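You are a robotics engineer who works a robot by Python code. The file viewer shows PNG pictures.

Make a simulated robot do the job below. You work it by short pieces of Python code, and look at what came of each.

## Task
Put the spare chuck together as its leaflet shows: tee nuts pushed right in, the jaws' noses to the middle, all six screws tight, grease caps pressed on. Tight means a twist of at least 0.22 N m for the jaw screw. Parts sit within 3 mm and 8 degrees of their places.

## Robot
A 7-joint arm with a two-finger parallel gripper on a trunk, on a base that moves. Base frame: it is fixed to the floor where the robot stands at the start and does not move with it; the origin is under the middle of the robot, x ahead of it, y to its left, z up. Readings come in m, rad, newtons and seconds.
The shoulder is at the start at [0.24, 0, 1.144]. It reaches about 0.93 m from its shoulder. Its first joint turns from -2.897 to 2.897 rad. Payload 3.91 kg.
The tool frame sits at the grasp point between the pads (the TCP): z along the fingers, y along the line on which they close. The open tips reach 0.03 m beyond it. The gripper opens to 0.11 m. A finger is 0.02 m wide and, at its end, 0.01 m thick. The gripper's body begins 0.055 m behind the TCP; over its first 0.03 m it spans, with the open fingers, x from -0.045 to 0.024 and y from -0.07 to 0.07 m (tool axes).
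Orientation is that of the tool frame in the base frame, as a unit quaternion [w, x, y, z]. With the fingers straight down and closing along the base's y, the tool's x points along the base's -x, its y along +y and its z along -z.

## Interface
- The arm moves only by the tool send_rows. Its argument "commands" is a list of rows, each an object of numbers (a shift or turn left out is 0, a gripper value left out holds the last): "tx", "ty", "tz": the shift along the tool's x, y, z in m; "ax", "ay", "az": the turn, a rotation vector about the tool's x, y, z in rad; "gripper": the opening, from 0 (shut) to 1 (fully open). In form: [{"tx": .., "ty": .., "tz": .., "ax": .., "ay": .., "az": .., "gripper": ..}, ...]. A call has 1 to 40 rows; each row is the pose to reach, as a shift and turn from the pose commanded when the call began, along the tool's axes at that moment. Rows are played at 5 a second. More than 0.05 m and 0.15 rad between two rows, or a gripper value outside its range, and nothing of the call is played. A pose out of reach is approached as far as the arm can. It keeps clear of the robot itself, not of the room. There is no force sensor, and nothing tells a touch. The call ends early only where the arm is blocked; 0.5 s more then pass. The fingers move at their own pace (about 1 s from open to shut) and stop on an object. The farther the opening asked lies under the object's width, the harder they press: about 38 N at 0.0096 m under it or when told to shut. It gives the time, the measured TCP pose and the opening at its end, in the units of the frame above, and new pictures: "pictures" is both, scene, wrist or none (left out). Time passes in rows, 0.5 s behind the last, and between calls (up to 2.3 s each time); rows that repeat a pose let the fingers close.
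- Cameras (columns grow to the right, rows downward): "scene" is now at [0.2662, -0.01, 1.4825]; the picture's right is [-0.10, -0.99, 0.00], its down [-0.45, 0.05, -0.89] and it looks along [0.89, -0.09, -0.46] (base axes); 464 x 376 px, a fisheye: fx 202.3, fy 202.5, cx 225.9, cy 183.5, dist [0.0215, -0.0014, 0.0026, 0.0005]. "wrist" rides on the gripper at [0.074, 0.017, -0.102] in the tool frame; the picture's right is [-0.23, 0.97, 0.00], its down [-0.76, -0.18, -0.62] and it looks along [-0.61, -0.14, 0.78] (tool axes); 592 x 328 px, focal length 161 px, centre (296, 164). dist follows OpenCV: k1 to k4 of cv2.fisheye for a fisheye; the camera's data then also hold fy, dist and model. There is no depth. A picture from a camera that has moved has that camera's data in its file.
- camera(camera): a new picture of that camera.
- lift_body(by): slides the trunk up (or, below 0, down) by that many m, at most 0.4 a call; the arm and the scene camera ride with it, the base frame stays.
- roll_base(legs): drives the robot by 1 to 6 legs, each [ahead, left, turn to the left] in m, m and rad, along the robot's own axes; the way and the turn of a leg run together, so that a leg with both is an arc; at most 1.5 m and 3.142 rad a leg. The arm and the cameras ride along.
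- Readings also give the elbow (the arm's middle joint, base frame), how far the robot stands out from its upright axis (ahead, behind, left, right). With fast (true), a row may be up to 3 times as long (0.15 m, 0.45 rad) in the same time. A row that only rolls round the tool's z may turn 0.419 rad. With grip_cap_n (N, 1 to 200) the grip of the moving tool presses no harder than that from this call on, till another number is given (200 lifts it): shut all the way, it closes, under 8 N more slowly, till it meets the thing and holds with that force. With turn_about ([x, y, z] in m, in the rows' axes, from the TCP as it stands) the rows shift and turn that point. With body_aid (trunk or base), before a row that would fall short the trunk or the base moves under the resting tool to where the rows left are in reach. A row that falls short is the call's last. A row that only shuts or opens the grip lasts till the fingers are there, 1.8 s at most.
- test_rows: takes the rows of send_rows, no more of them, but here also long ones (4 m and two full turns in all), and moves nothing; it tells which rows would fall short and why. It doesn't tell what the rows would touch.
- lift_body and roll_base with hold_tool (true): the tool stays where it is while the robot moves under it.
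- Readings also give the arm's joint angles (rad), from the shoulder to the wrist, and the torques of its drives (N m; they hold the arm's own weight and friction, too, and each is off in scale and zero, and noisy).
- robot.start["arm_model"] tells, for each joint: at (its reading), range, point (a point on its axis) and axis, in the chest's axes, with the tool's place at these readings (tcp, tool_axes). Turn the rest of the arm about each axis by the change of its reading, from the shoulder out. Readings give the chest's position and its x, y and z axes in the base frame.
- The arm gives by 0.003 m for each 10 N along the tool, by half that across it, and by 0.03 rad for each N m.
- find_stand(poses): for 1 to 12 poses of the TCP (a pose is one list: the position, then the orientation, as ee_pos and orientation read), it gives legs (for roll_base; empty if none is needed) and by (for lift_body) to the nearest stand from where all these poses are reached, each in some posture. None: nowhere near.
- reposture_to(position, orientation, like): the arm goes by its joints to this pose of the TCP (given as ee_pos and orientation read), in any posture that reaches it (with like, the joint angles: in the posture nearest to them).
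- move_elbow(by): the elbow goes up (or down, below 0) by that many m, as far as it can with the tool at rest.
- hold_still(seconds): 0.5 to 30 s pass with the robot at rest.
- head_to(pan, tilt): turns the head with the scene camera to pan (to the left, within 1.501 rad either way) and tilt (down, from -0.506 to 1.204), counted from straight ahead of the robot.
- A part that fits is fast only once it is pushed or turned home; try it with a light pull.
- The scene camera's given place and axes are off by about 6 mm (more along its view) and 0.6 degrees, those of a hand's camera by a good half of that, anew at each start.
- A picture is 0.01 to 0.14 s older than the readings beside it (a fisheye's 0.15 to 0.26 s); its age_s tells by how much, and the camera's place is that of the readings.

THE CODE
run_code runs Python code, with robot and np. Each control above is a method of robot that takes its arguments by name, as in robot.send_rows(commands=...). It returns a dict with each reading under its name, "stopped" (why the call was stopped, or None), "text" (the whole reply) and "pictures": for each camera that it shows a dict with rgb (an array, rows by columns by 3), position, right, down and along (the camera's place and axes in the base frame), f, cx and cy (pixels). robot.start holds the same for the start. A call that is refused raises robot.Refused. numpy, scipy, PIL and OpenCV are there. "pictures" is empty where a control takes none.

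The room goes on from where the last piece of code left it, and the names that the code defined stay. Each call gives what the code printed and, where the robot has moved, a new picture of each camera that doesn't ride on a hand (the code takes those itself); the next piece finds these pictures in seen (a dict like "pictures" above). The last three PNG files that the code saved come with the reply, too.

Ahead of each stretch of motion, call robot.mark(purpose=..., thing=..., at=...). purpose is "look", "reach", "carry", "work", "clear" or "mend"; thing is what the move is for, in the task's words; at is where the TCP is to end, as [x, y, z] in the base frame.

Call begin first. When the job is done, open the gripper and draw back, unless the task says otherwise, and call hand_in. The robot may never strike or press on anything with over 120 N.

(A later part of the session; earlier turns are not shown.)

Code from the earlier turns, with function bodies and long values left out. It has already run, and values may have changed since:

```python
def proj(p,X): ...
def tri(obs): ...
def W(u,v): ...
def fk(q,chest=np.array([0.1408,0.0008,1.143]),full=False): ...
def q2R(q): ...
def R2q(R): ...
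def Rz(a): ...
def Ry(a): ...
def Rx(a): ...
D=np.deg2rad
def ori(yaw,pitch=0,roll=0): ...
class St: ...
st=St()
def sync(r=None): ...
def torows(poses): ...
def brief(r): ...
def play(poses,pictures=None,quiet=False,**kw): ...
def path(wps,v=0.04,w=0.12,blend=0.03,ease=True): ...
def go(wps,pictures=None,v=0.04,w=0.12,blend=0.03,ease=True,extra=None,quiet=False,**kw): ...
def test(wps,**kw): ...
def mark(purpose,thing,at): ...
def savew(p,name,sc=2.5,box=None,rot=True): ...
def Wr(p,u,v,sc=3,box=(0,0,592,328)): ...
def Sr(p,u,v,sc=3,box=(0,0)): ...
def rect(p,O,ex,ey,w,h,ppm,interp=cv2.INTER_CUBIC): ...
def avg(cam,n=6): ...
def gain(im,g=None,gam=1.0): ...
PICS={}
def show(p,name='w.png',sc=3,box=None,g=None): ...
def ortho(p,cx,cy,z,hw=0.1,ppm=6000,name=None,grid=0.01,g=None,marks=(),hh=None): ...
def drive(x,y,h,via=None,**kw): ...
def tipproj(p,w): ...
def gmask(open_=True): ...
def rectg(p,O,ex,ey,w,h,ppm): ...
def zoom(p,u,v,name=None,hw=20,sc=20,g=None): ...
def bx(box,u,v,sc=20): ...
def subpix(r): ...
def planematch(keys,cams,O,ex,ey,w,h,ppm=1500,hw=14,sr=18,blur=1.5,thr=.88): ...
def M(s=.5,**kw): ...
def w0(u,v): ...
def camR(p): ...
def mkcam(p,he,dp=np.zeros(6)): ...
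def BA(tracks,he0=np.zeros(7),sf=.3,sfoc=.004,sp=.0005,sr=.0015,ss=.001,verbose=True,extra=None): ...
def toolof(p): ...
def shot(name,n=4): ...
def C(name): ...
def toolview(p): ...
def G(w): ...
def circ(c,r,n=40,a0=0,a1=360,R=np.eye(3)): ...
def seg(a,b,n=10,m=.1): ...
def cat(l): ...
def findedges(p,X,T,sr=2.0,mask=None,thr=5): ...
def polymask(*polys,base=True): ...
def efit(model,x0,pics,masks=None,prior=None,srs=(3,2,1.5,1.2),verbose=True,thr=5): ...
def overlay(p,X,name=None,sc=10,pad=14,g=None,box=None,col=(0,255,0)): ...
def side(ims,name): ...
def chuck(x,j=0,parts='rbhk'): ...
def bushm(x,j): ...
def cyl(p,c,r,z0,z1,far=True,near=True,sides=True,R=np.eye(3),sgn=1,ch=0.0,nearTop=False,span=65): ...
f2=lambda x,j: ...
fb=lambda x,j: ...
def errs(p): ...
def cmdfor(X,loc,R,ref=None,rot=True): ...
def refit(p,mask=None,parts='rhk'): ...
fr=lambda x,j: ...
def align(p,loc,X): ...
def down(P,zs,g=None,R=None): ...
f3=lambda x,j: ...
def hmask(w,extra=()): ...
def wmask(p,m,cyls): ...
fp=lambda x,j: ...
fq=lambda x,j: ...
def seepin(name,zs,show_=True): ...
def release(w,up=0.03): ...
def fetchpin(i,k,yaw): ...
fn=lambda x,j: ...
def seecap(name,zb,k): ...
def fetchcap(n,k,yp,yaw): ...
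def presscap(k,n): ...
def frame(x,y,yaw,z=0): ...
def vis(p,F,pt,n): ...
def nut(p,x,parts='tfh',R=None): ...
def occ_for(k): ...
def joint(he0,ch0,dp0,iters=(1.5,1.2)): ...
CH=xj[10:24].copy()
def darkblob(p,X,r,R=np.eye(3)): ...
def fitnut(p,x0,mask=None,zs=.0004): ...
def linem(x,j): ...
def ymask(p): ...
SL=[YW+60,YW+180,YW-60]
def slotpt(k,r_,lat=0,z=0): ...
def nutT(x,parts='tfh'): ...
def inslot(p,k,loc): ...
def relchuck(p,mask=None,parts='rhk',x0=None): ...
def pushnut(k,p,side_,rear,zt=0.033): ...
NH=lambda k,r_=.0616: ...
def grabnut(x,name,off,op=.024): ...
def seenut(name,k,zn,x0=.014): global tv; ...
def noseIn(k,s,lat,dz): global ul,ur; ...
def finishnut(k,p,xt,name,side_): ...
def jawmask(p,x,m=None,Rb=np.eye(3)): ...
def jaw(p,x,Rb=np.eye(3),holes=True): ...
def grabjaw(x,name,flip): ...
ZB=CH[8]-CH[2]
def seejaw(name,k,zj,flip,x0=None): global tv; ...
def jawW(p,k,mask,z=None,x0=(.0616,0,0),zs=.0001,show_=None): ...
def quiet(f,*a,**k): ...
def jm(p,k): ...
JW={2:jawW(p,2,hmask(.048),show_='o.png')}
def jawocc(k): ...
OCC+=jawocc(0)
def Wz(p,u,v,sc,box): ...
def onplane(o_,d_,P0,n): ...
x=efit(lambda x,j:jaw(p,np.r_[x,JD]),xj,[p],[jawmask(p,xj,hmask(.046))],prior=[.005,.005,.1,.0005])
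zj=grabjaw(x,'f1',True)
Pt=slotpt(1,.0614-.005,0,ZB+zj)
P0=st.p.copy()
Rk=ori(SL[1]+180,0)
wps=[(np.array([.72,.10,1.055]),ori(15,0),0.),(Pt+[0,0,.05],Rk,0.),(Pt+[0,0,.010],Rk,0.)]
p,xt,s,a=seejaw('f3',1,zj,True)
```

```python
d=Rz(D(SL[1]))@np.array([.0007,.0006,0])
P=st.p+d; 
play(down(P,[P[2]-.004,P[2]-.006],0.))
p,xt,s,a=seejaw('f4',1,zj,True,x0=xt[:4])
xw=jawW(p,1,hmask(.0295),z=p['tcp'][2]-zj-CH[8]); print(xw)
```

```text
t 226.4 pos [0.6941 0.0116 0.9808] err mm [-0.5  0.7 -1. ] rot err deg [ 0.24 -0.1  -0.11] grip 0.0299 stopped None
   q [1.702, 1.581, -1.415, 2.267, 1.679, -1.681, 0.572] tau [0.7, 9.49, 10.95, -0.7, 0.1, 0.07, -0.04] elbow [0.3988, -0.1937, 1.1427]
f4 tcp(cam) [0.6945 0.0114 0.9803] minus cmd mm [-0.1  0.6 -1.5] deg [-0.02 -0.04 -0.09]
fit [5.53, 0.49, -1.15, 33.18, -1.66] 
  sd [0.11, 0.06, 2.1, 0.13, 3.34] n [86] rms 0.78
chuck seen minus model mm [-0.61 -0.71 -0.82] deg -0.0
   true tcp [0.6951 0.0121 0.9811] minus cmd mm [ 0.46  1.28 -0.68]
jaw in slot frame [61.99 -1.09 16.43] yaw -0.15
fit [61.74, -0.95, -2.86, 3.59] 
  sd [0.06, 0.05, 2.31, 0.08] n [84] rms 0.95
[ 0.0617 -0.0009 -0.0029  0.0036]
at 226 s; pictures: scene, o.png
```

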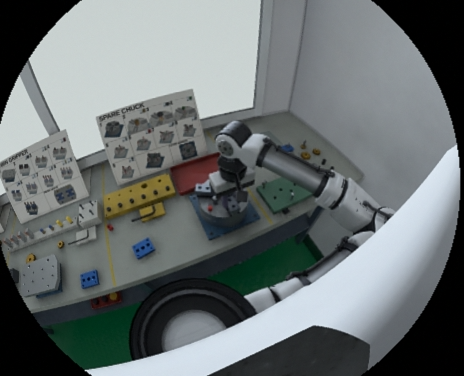

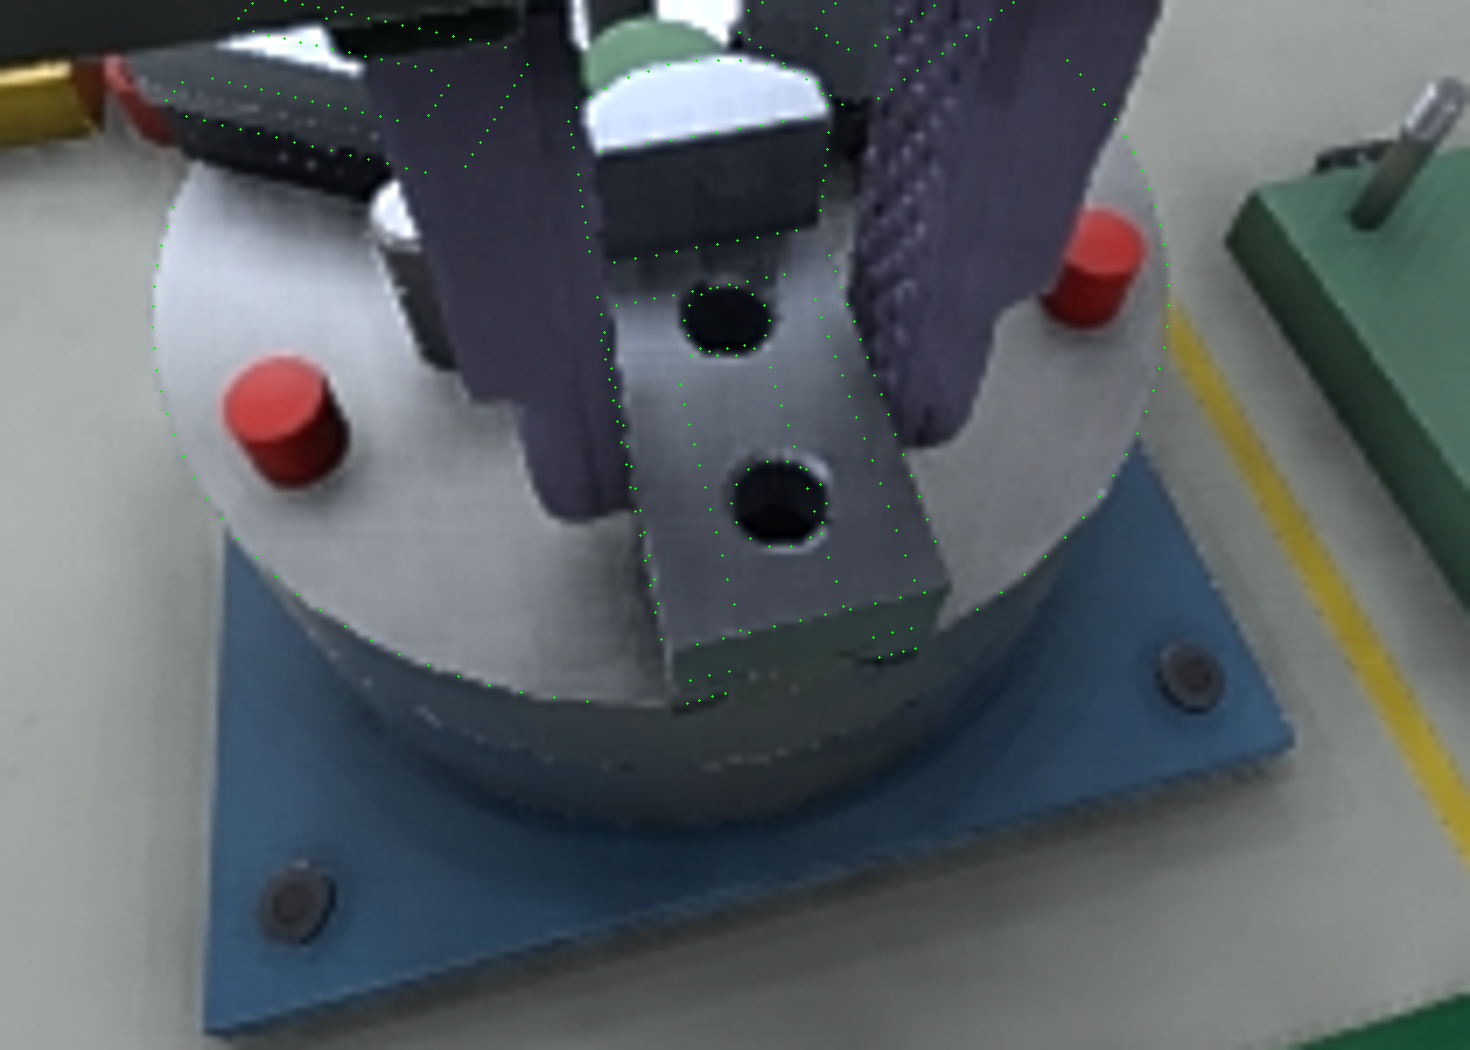

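```python
P=st.p+Rz(D(SL[1]))@np.array([-.0001,.0008,0])
play(down(P,[P[2]-.0005,P[2]-.003,P[2]-.0052],0.))
p,xt,s,a=seejaw('f5',1,zj,True,x0=xt[:4])
xw=jawW(p,1,hmask(.0295),z=0); print(xw)
```

```text
t 227.2 pos [0.6935 0.0107 0.9782] err mm [-1.3  0.6  1.6] rot err deg [ 0.24 -0.1  -0.11] grip 0.0299 stopped None
   q [1.703, 1.576, -1.424, 2.267, 1.67, -1.679, 0.571] tau [1.06, 8.47, 7.37, -0.67, -0.15, 0.1, -0.09] elbow [0.3962, -0.1921, 1.1401]
f5 tcp(cam) [0.6947 0.011  0.9781] minus cmd mm [-0.1  0.9  1.5] deg [ 0.01  0.07 -0.02]
fit [5.75, 0.54, -0.18, 32.95, 0.37] 
  sd [0.17, 0.06, 2.34, 0.18, 4.32] n [77] rms 0.76
chuck seen minus model mm [-0.2   0.12 -0.51] deg -0.0
   true tcp [0.6949 0.0109 0.9786] minus cmd mm [0.07 0.77 2.05]
jaw in slot frame [62.62  0.09 14.2 ] yaw -0.03
fit [61.58, 0.52, -2.69, 0.29] 
  sd [0.08, 0.06, 2.72, 0.09] n [76] rms 1.24
[ 0.0616  0.0005 -0.0027  0.0003]
at 227 s; pictures: scene, o.png
```

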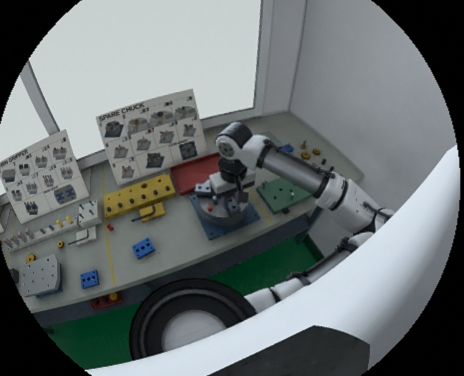

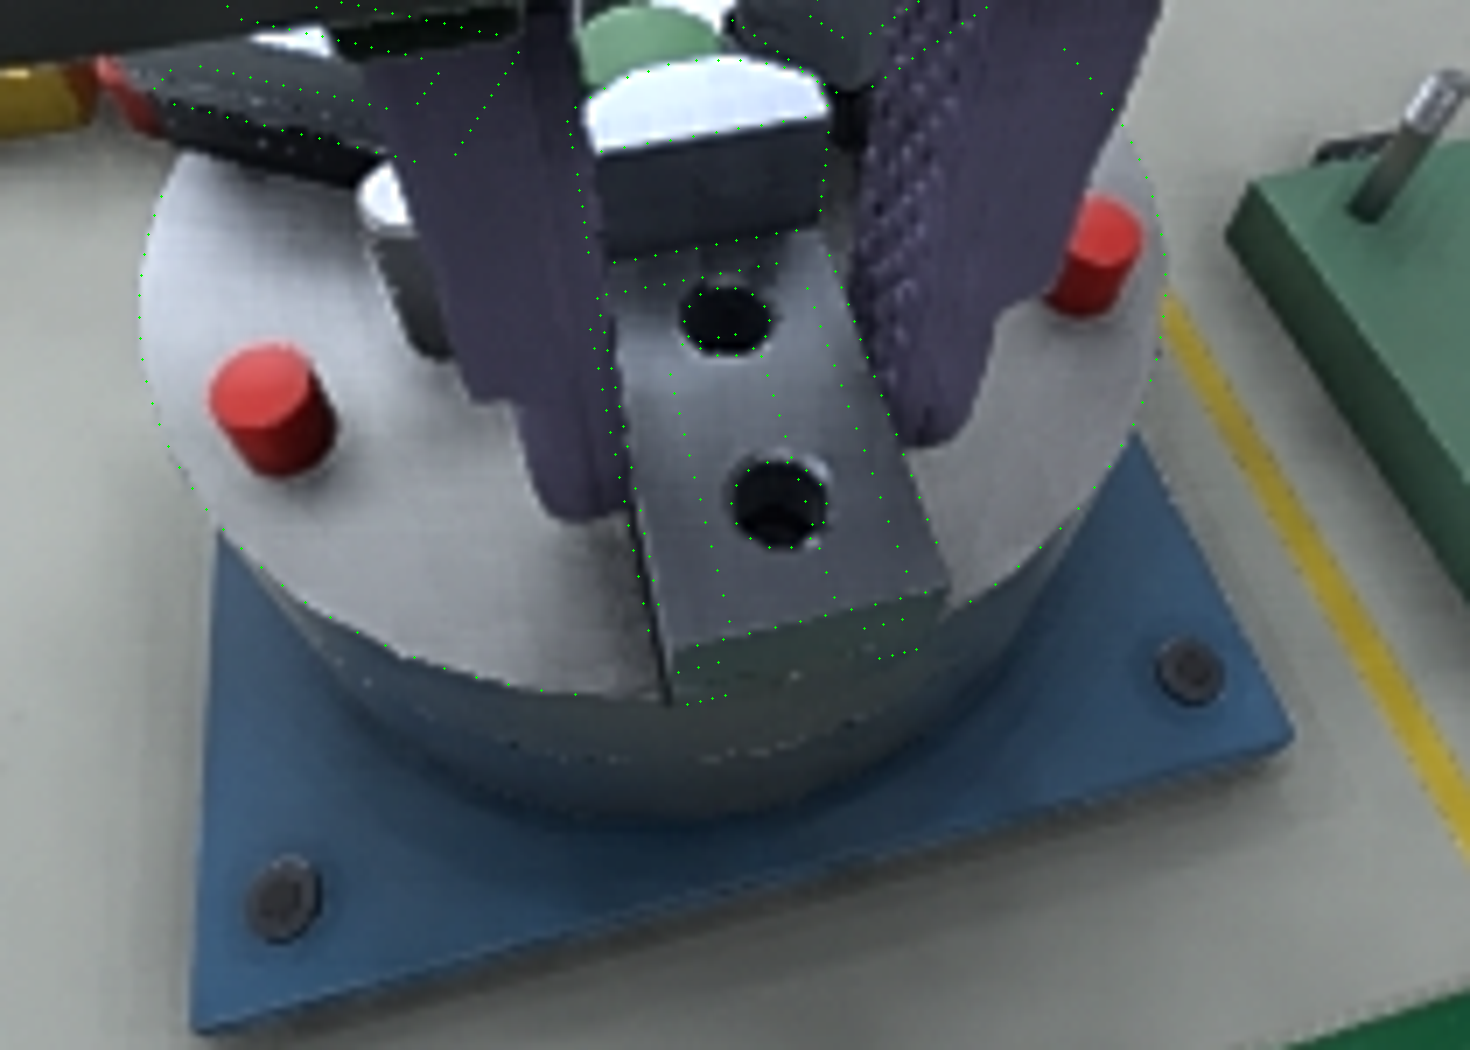

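```python
P=st.p.copy(); mark('clear','jaw',P+[0,0,.055])
play([(P+[0,0,.001],st.R,G(.044))]*2+down(P,[P[2]+.008,P[2]+.028,P[2]+.048,P[2]+.055],G(.044)))
p=shot('f6'); OCC+=jawocc(1)
p=refit(p,wmask(p,jm(p,1),OCC),'rk')
xw=jawW(p,1,hmask(p['gw']),z=0,zs=.001,show_='o.png'); print(xw)
show(p,'w.png')
print(list(PICS.keys()))
```

```text
t 228.8 pos [0.6948 0.0108 1.0304] err mm [ 0.   0.7 -1.2] rot err deg [ 0.24 -0.1  -0.11] grip 0.0437 stopped None
   q [1.689, 1.644, -1.299, 2.232, 1.799, -1.737, 0.572] tau [0.8, 9.58, 9.67, -1.84, 0.12, -0.09, -0.07] elbow [0.4021, -0.1889, 1.1702]
f6 tcp(cam) [0.6955 0.0118 1.0305] minus cmd mm [ 0.7  1.7 -1.1] deg [ 0.04 -0.05 -0.04]
chuck seen minus model mm [ 0.48 -0.02 -0.14] deg 0.0
   true tcp [0.695  0.0118 1.0306] minus cmd mm [ 0.2   1.74 -0.95]
fit [62.21, -0.15, -8.6, 1.45] 
  sd [0.11, 0.05, 2.27, 0.23] n [119] rms 0.87
[ 0.0622 -0.0002 -0.0086  0.0015]
['c0', 'b0', 'b1', 'pw0', 'pw1', 'pw2', 'b2', 'c1', 'c2', 'c3', 'c4', 'r0', 'r1', 'c5', 'c6', 'c7', 'r2', 'c8', 'c9', 'c10', 'a0', 'p0', 'p1', 'p2', 'p3', 'pg1', 'ph1', 'pi1', 'pg2', 'ph2', 'pi2', 'k0', 'k1', 'k2', 'k3', 'k4', 'k5', 'k6', 'k7', 'kg1', 'kh1', 'ki1', 'kp1', 'kc1', 'kg2', 'kh2', 'ki2', 'kp2', 'kc2', 'n0', 'n1', 'n2', 'n3', 'n4', 'n5', 'n6', 'm0', 'm0g', 'm2', 'm3', 'm4a', 'm4b', 't0', 't0g', 't2', 't3', 't4a', 't4b', 'j0', 'j0g', 'j2', 'j3', 'j4', 'j5', 'j6', 'j7', 'jr0', 'jr0g', 'jr2', 'jr3', 'jr4', 'f0', 'f1', 'f1g', 'f2', 'f3', 'f4', 'f5', 'f6']
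at 229 s; pictures: scene, o.png, w.png
```

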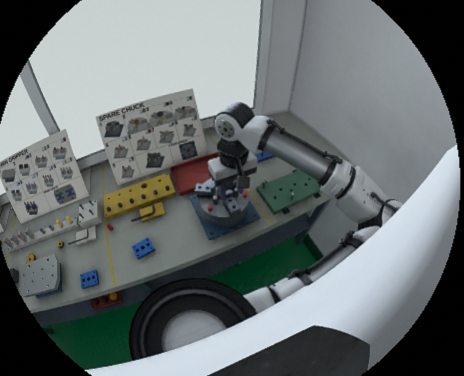

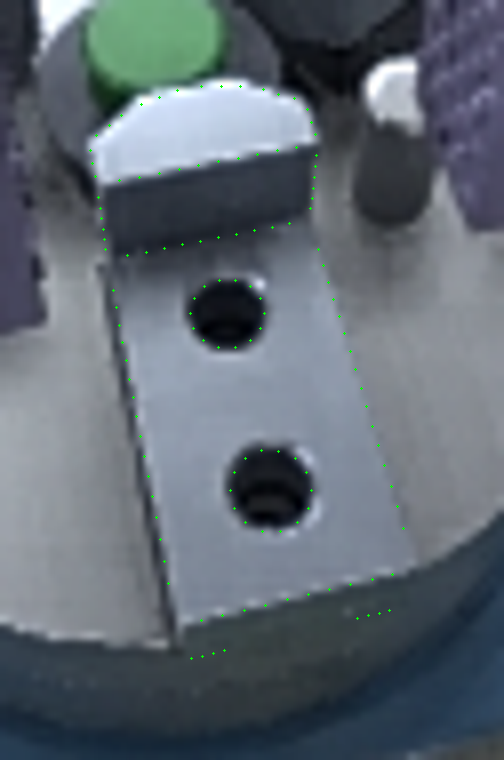

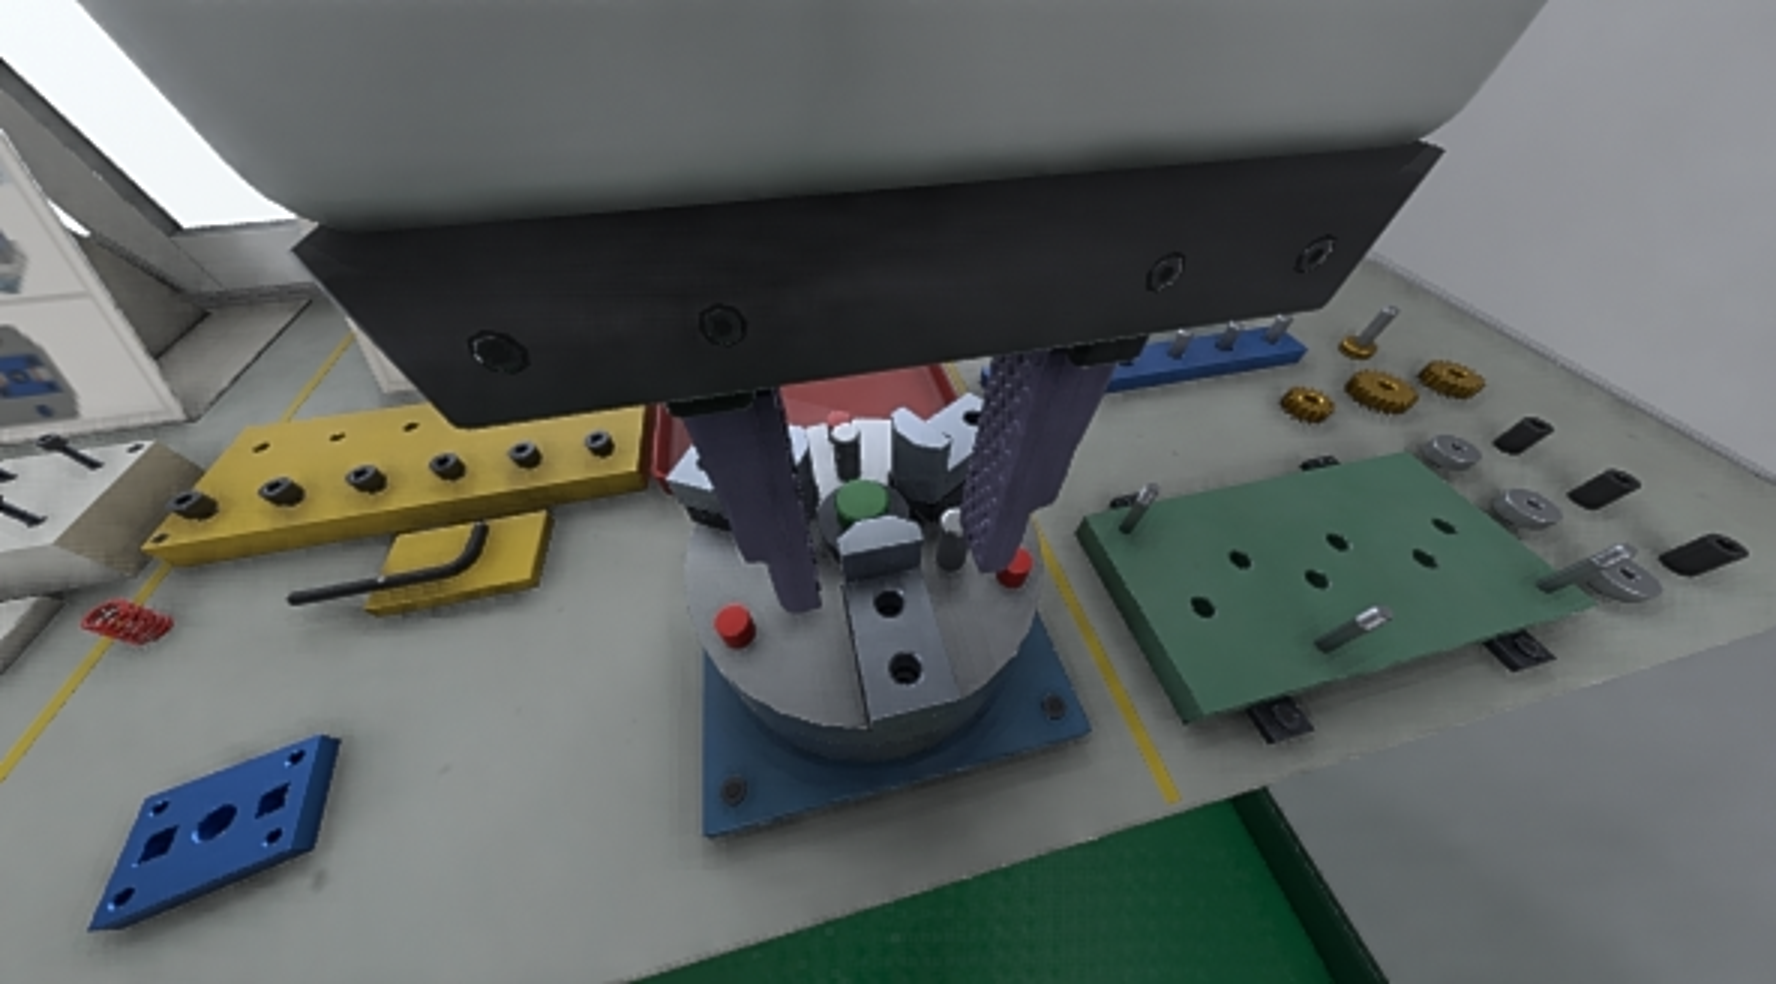

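```python
xw=jawW(p,1,hmask(p['gw']),z=0); print(xw, JW)
show(C('a0'),'w.png'); show(C('p0'),'w2.png'); show(C('pg2'),'w3.png')
import os; print(sorted(f for f in os.listdir('.') if f.endswith('.png')))
```

```text
fit [61.6, -0.02, -9.93, 0.13] 
  sd [0.07, 0.04, 2.33, 0.09] n [119] rms 0.96
[ 0.0616 -0.     -0.0099  0.0001] {2: array([0.0618, 0.0005, 0.0163, 0.0003]), 0: array([ 0.0615,  0.0001, -0.0159,  0.0001])}
['l.png', 'o.png', 'o2.png', 's.png', 't.png', 'w.png', 'w2.png', 'w3.png']
at 229 s; pictures: w.png, w2.png, w3.png
```

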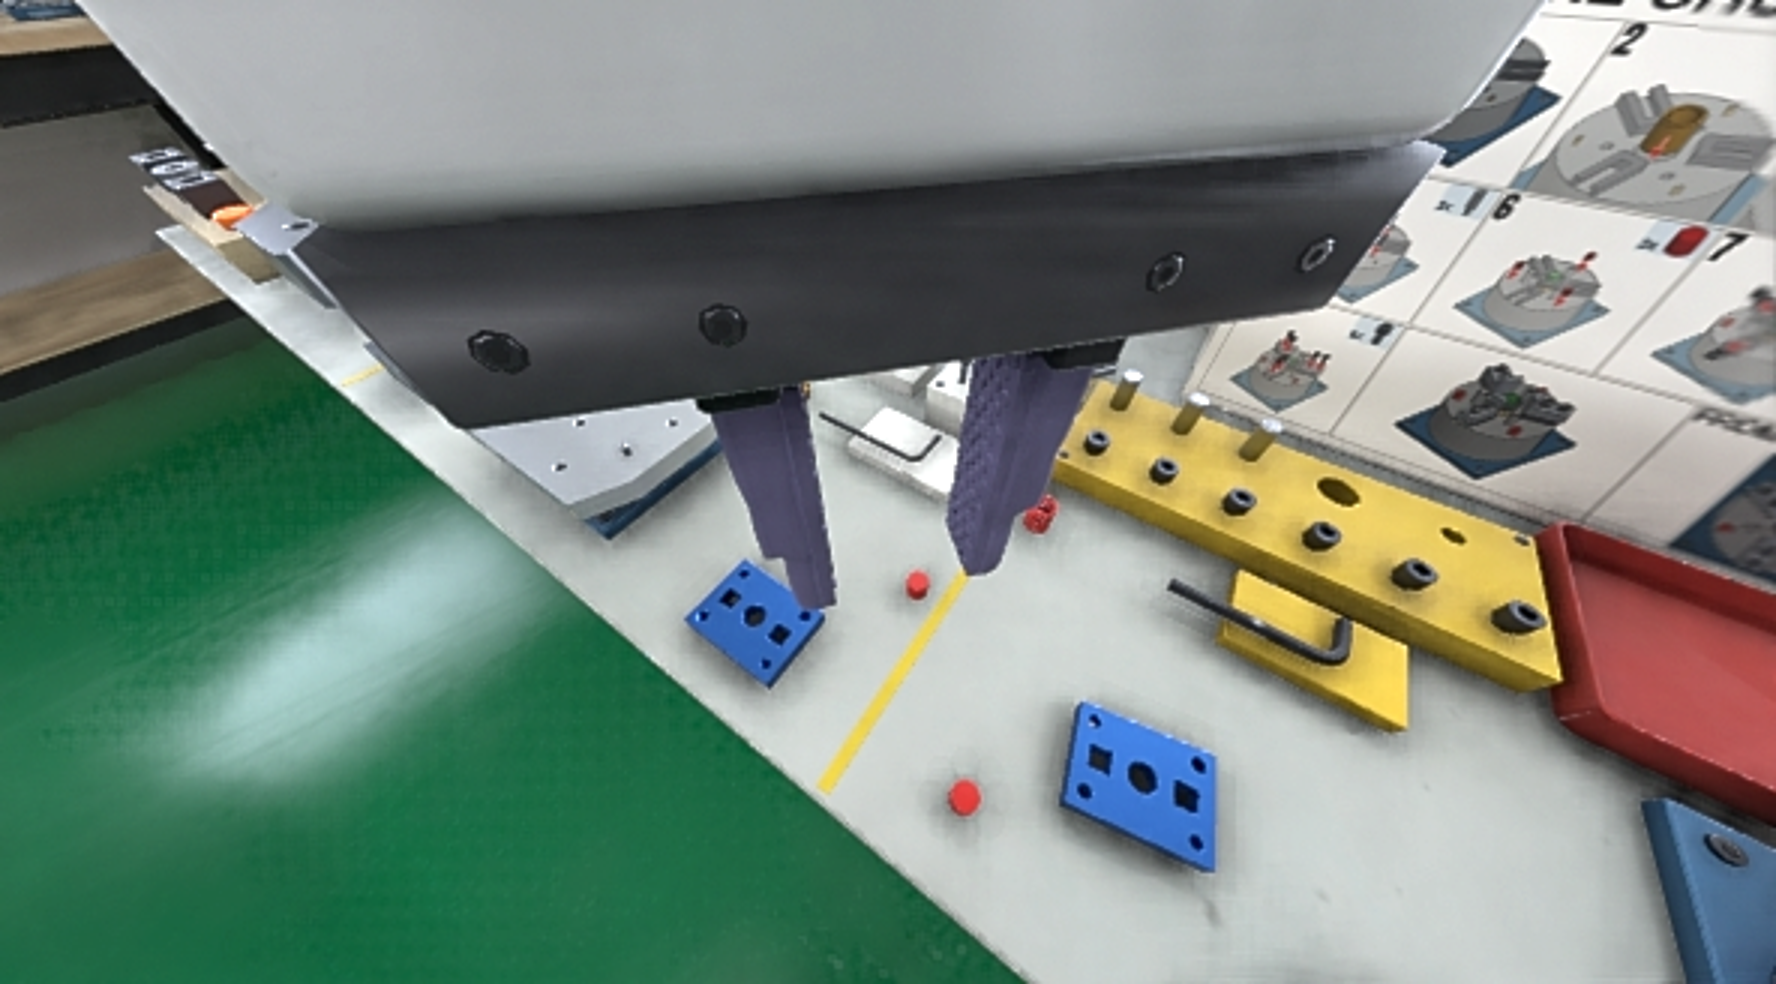

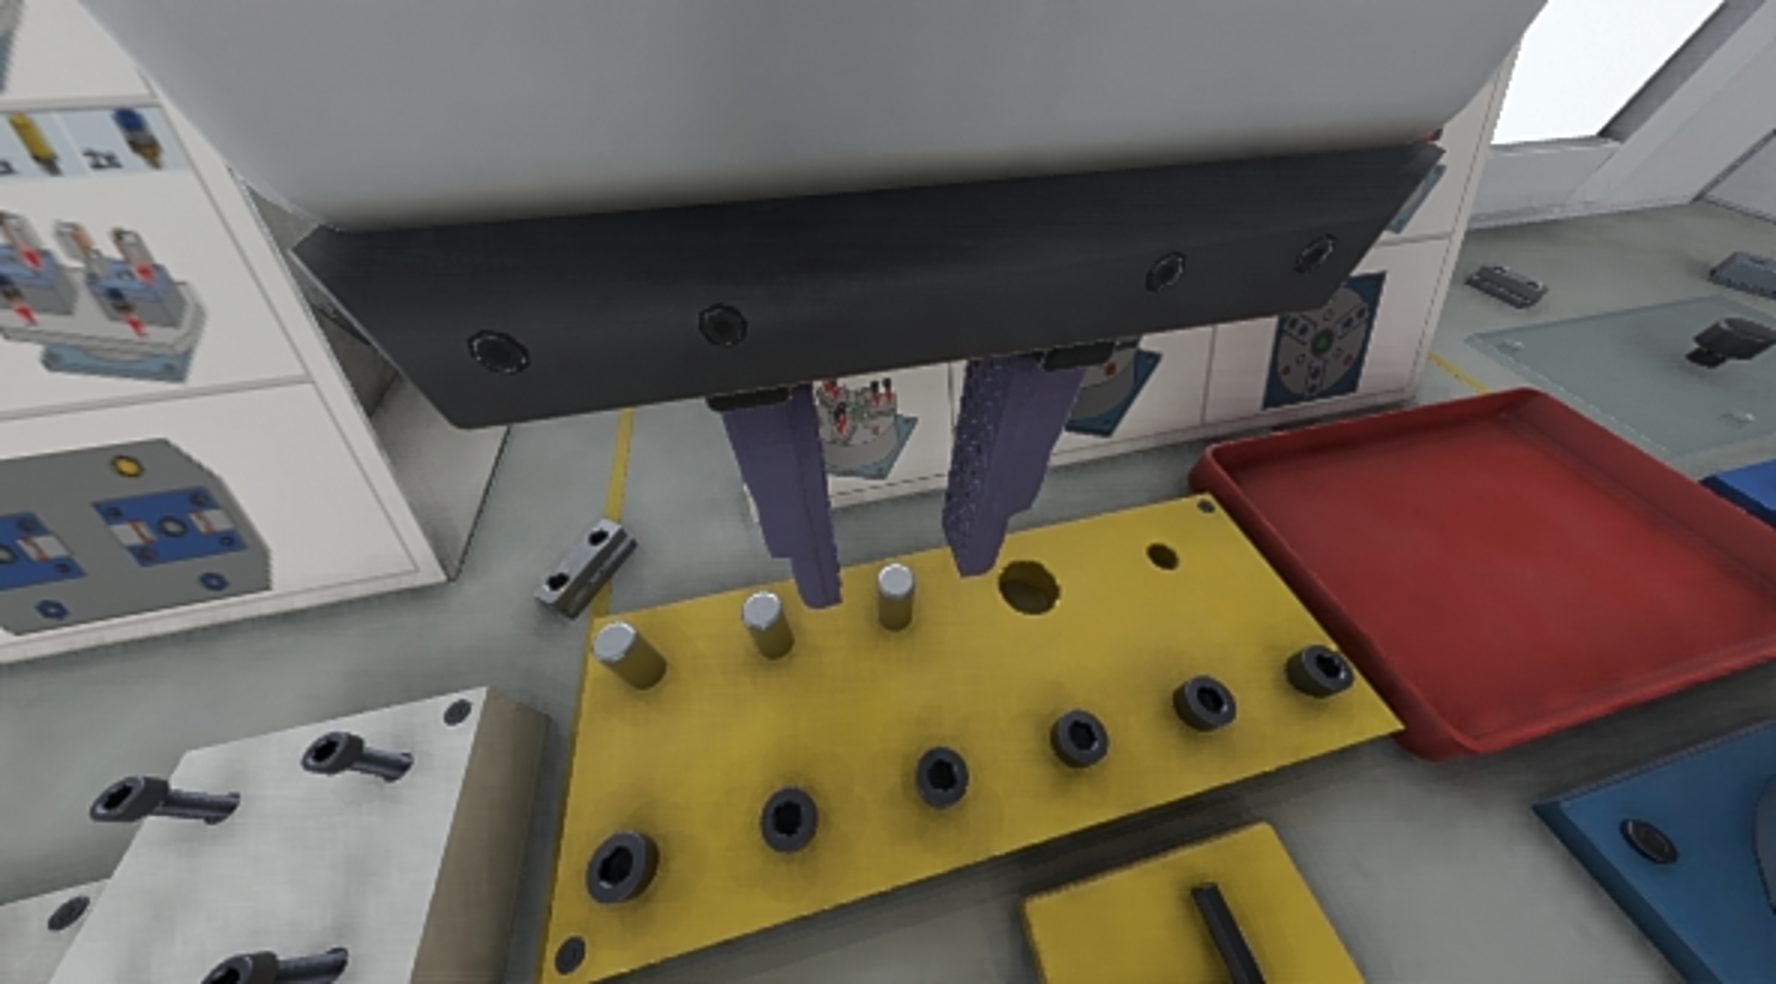

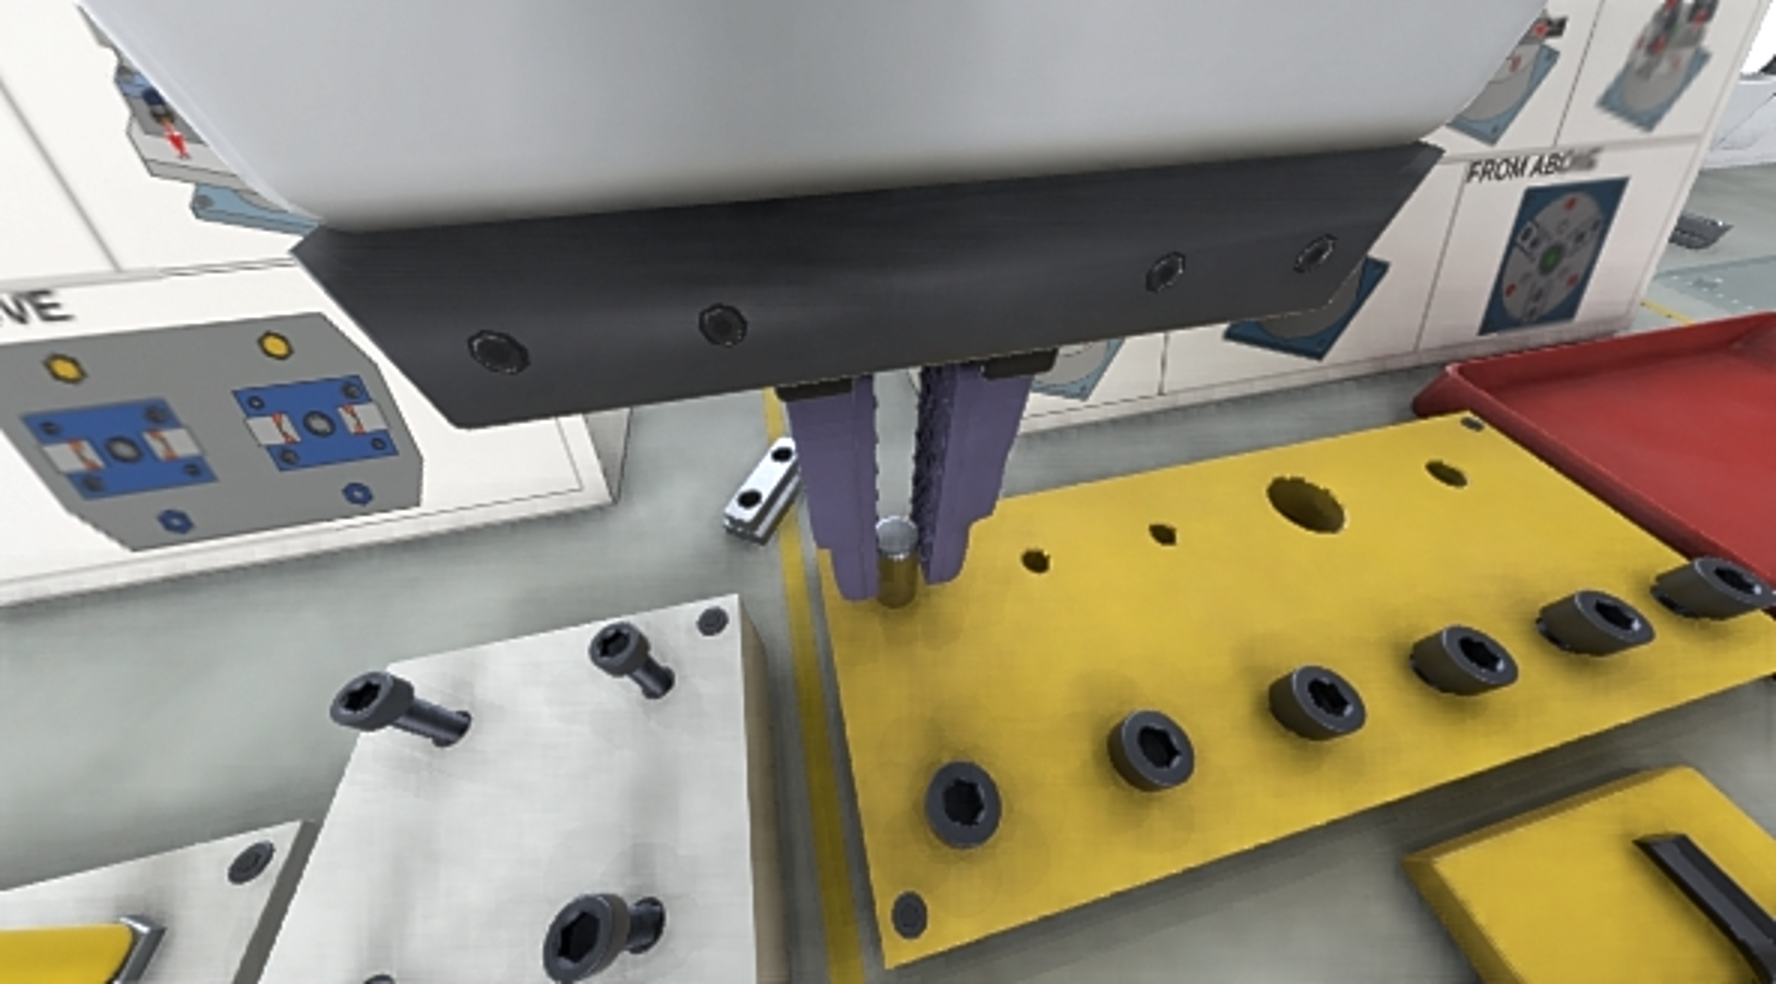

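```python
JW[1]=xw
S0=[(0.8815,0.197),(0.8756,0.245),(0.8697,0.293),(0.8634,0.341),(0.857,0.389),(0.851,0.437)]
S0=np.array(S0)+[.001,0]
def head(p,c,r,zt,zb):
    return cyl(p,c,r,zt,zb,nearTop=False)
names=['p0','pg2','pg1','p1','r0','f6']
ims=[]
for n in ['pg2','pg1','p0']:
    p=C(n)
    for i in (2,3,4):
        X=np.vstack([head(p,S0[i],.008,.886,.876)[0],circ([*S0[i],.886],.008)[0]])
        uv=proj(p,X)
        if (uv[:,0].max()<590) and uv[:,1].max()<326: ims.append(overlay(p,X[:1],None,sc=12,box=[int(uv[:,0].min()-6),int(uv[:,1].min()-6),min(592,int(uv[:,0].max()+8)),min(328,int(uv[:,1].max()+8))],g=1.8))
side(ims[:3],'o.png'); side(ims[3:6],'o2.png')
```

```text
at 229 s; pictures: o.png, o2.png
```

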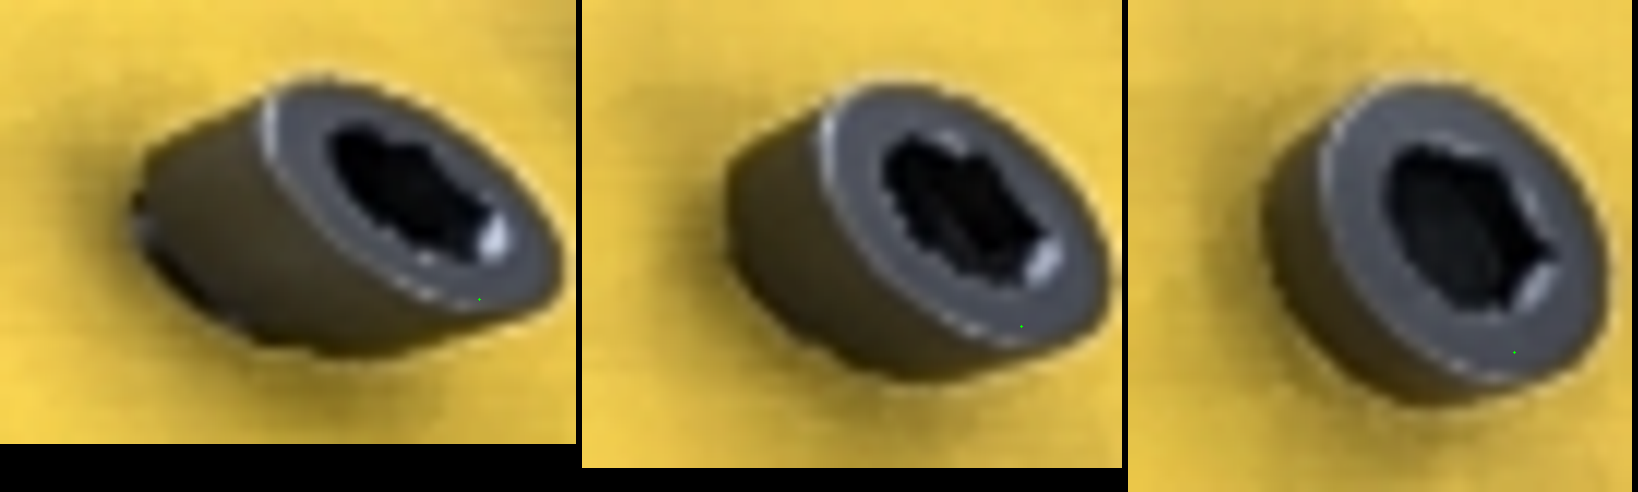

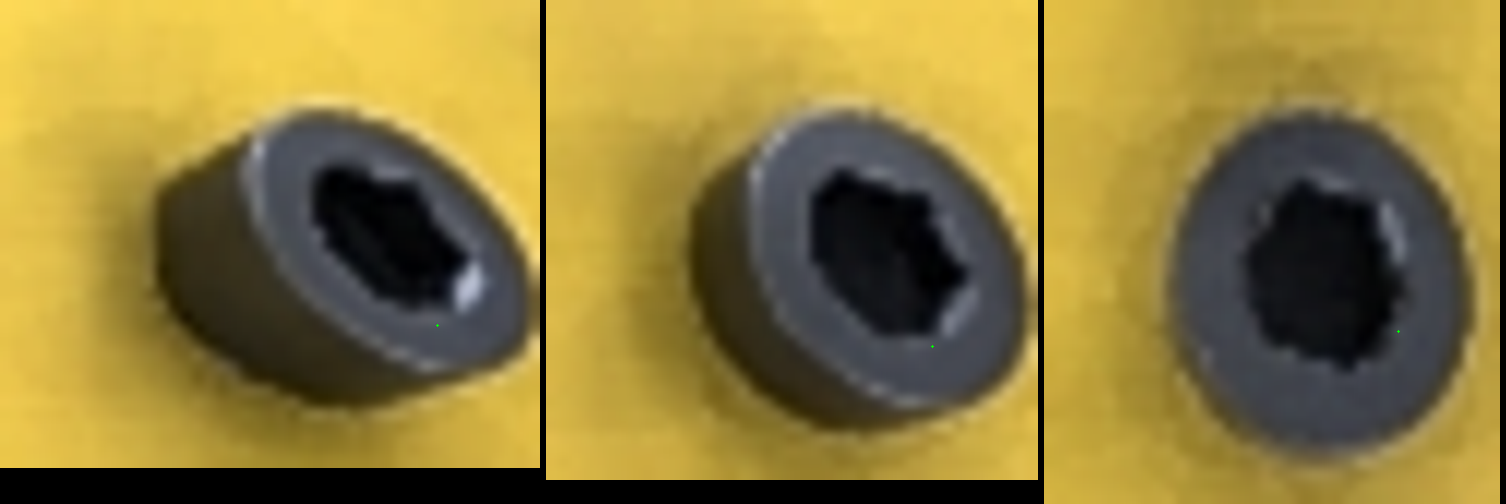

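```python
obs={'p0':[(1326,667),(1207,700),(1081,738),(942,776),(789,819),(617,868)],
     'pg2':[(1735,582),(1610,616),(1478,656),(1323,698),(1155,747),(963,804)],
     'f6':[(599,439),(524,451),(445,462),(362,474),(276,487),(183,499)],
     'a0':[(1525,614),(1419,571),(1325,532),(1241,498),(1165,467),(1098,439)]}
SX=[]
for i in range(6):
    X=tri([Wr(C(n),*obs[n][i]) for n in obs]); SX.append(X)
print(SX)
```

```text
[(array([0.8816, 0.1968, 0.8861]), [6.464582736239084e-05, 0.0016973918441324776, 0.0006790126962966488, 0.0021239191362282814]), (array([0.8754, 0.2446, 0.8857]), [0.00012505213126438376, 0.0018257881258363544, 0.0003539008113282375, 0.0019810279895522615]), (array([0.8687, 0.2923, 0.8865]), [0.00040751288369468797, 0.0015814019555493413, 0.0008318317279753005, 0.002167806969002996]), (array([0.8627, 0.34  , 0.8865]), [0.0007538254026961957, 0.0013500193164819815, 0.0010916513304758343, 0.0023407016566566324]), (array([0.8563, 0.3875, 0.8865]), [0.0009671524790546194, 0.0014458212571499902, 0.0013626137548321776, 0.002532109856590137]), (array([0.8497, 0.435 , 0.8876]), [0.0008032932878372839, 0.0010622238400253814, 0.0021532278311769686, 0.0024275769545863734])]
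at 229 s; pictures: none, as the robot has not moved
```

```python
SX=np.array([s[0] for s in SX])
nm=['p0','pg2','pg1','f6']; ps=[C(n) for n in nm]
# parameters: first screw xy, step xy, r, top, height, and a shift per picture
def mdl(x,j,idx=range(6)):
    sh=np.r_[x[7+3*j:10+3*j]]
    return cat([cyl(ps[j],x[:2]+i*x[2:4]+sh[:2],x[4],x[5]+sh[2],x[5]-x[6]+sh[2],span=50) for i in idx])
x0=np.r_[SX[0,:2],(SX[5,:2]-SX[0,:2])/5,.008,.8865,.011,np.zeros(3*len(ps))]
x=efit(mdl,x0,ps,[polymask()]*len(ps),prior=[.003,.003,.001,.001,.001,.003,.003]+[.0008]*(3*len(ps)),srs=(4,3,2,1.5))
overlay(ps[1],mdl(x,1)[0],'o.png',sc=6,pad=6); overlay(ps[3],mdl(x,3)[0],'o2.png',sc=9,pad=6)
xs=x.copy()
```

```text
fit [881.09, 196.48, -6.23, 47.59, 8.04, 887.86, 10.04, 0.16, 0.03, -0.84, 0.91, -0.27, 0.33, -0.47, -0.0, 0.81, -0.65, 0.2, -0.21] 
  sd [0.44, 0.47, 0.01, 0.1, 0.02, 0.51, 0.05, 0.41, 0.41, 0.4, 0.41, 0.49, 0.4, 0.41, 0.44, 0.4, 0.51, 0.69, 0.43] n [348, 324, 340, 345] rms 0.92
at 229 s; pictures: o.png, o2.png
```

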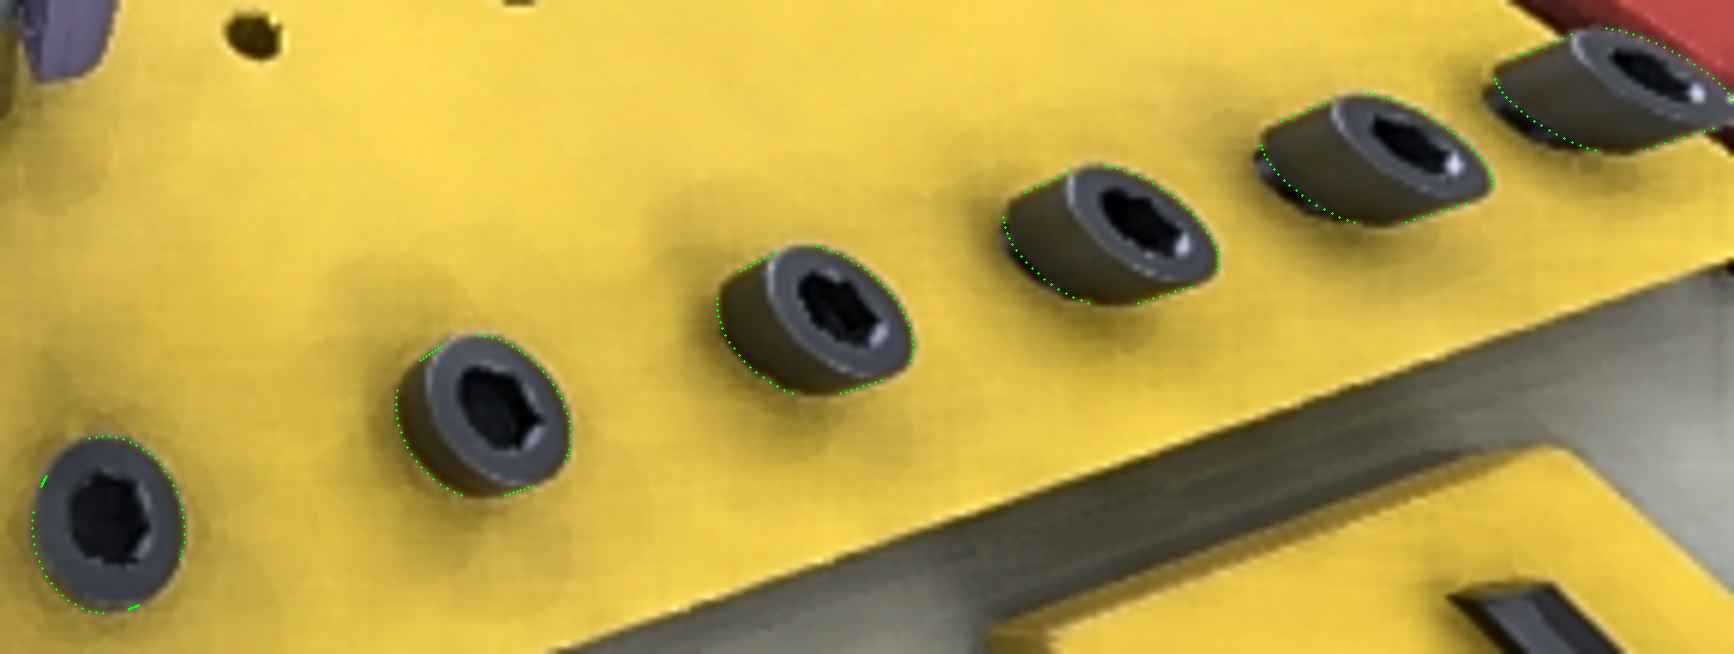

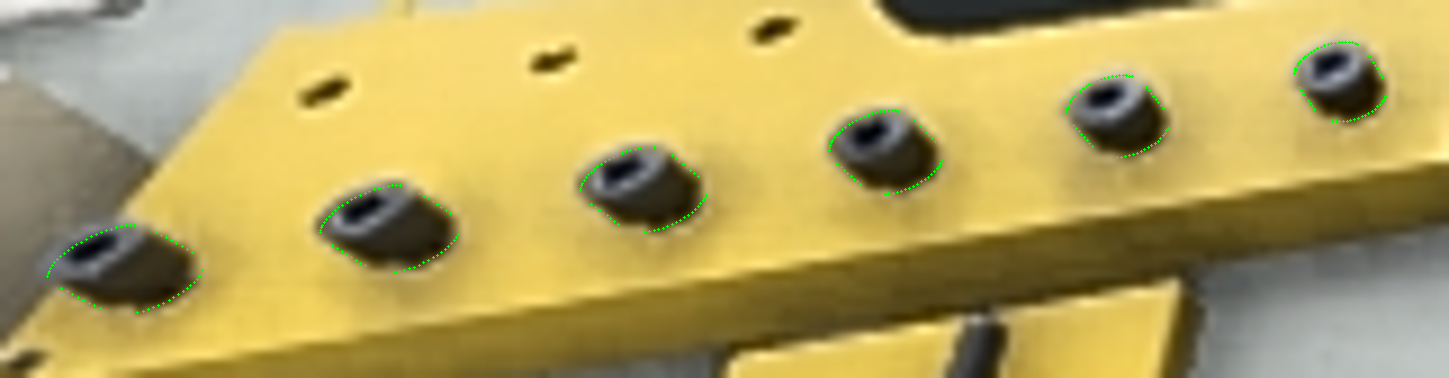

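```python
SXY=np.array([xs[:2]+i*xs[2:4] for i in range(6)]); HT=.8878; HR=.00803; HH=.010
def fithead(p,xy,zt,mask=None,zs=.0004,name=None,top=True):
    f=lambda x,j:cyl(p,x[:2],HR,x[2],x[2]-HH,span=50)
    x=efit(f,[*xy[:2],zt],[p],[mask],prior=[.003,.003,zs],srs=(3,2,1.5,1.2))
    if name: overlay(p,f(x,0)[0],name,sc=12,pad=18)
    return x
def overscrew(i,yaw,ex,name,via=None):
    R=ori(yaw,0); P=np.r_[SXY[i],.932]-R@[ex,0,0]
    mark('reach','screw',np.r_[P[:2],.9075])
    via=via if via is not None else []
    go(via+[(P+[0,0,.04],R,G(.028)),(P,R,G(.028))],blend=.04)
    p=shot(name); return fithead(p,SXY[i],HT,hmask(p['gw']),name='o.png')
xh=overscrew(1,7.3,-.0068,'s1a',via=[(np.array([.76,.12,1.035]),ori(7.3,0),G(.034))])
```

```text
t 231.2 pos [0.8684 0.2444 0.9312] err mm [ 0.3  1.2 -0.8] rot err deg [-0.22 -0.13 -0.08] grip 0.0277 stopped None
   q [0.864, 1.621, -1.6, 1.778, 1.611, -1.532, 0.915] tau [1.02, 11.88, 11.42, -0.4, 0.06, -0.01, -0.05] elbow [0.6551, -0.0438, 1.149]
s1a tcp(cam) [0.8681 0.2438 0.9316] minus cmd mm [ 0.   0.6 -0.4] deg [-0.16 -0.15 -0.11]
fit [874.99, 242.7, 887.12] 
  sd [0.19, 0.06, 0.33] n [58] rms 0.65
at 231 s; pictures: scene, o.png
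```

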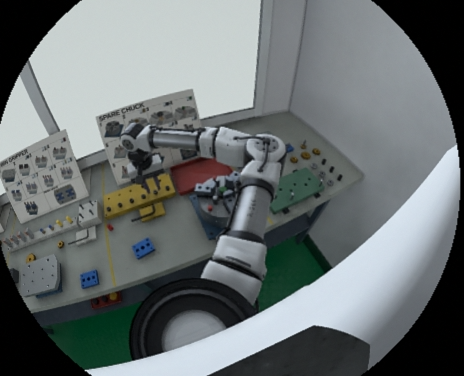

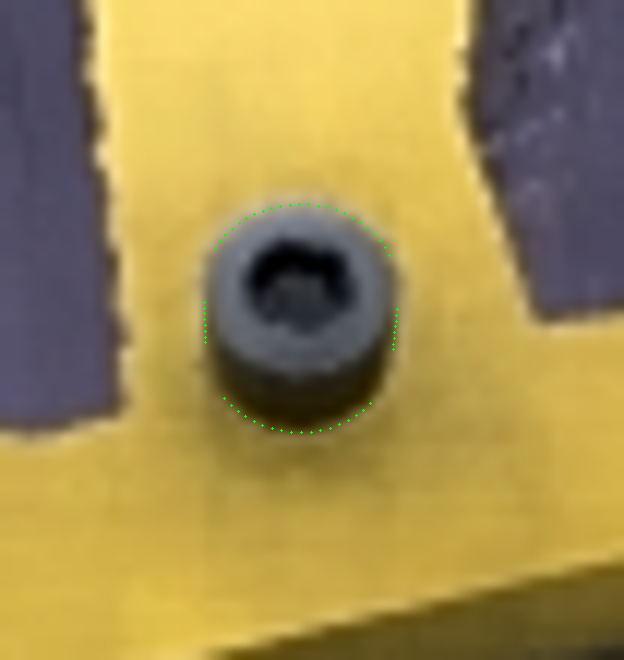

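```python
p=C('s1a'); tv=toolview(p); w=p['gw']
L=[]
for s in(1,-1):
    y=.0005+s*w/2
    for xx in(-.01,.01): L+=[seg([xx,y,-.02],[xx,y,.03],26,0)[0]]
    L+=[seg([-.01,y,.03],[.01,y,.03],11,0)[0],seg([.01,y,.03],[.01,y+s*.01,.03],6,0)[0],seg([.01,y+s*.01,.03],[.01,y+s*.01,.01],11,0)[0]]
overlay(tv,np.vstack(L),'o.png',sc=13,pad=14,g=2.2)
```

```text
at 231 s; pictures: o.png
```

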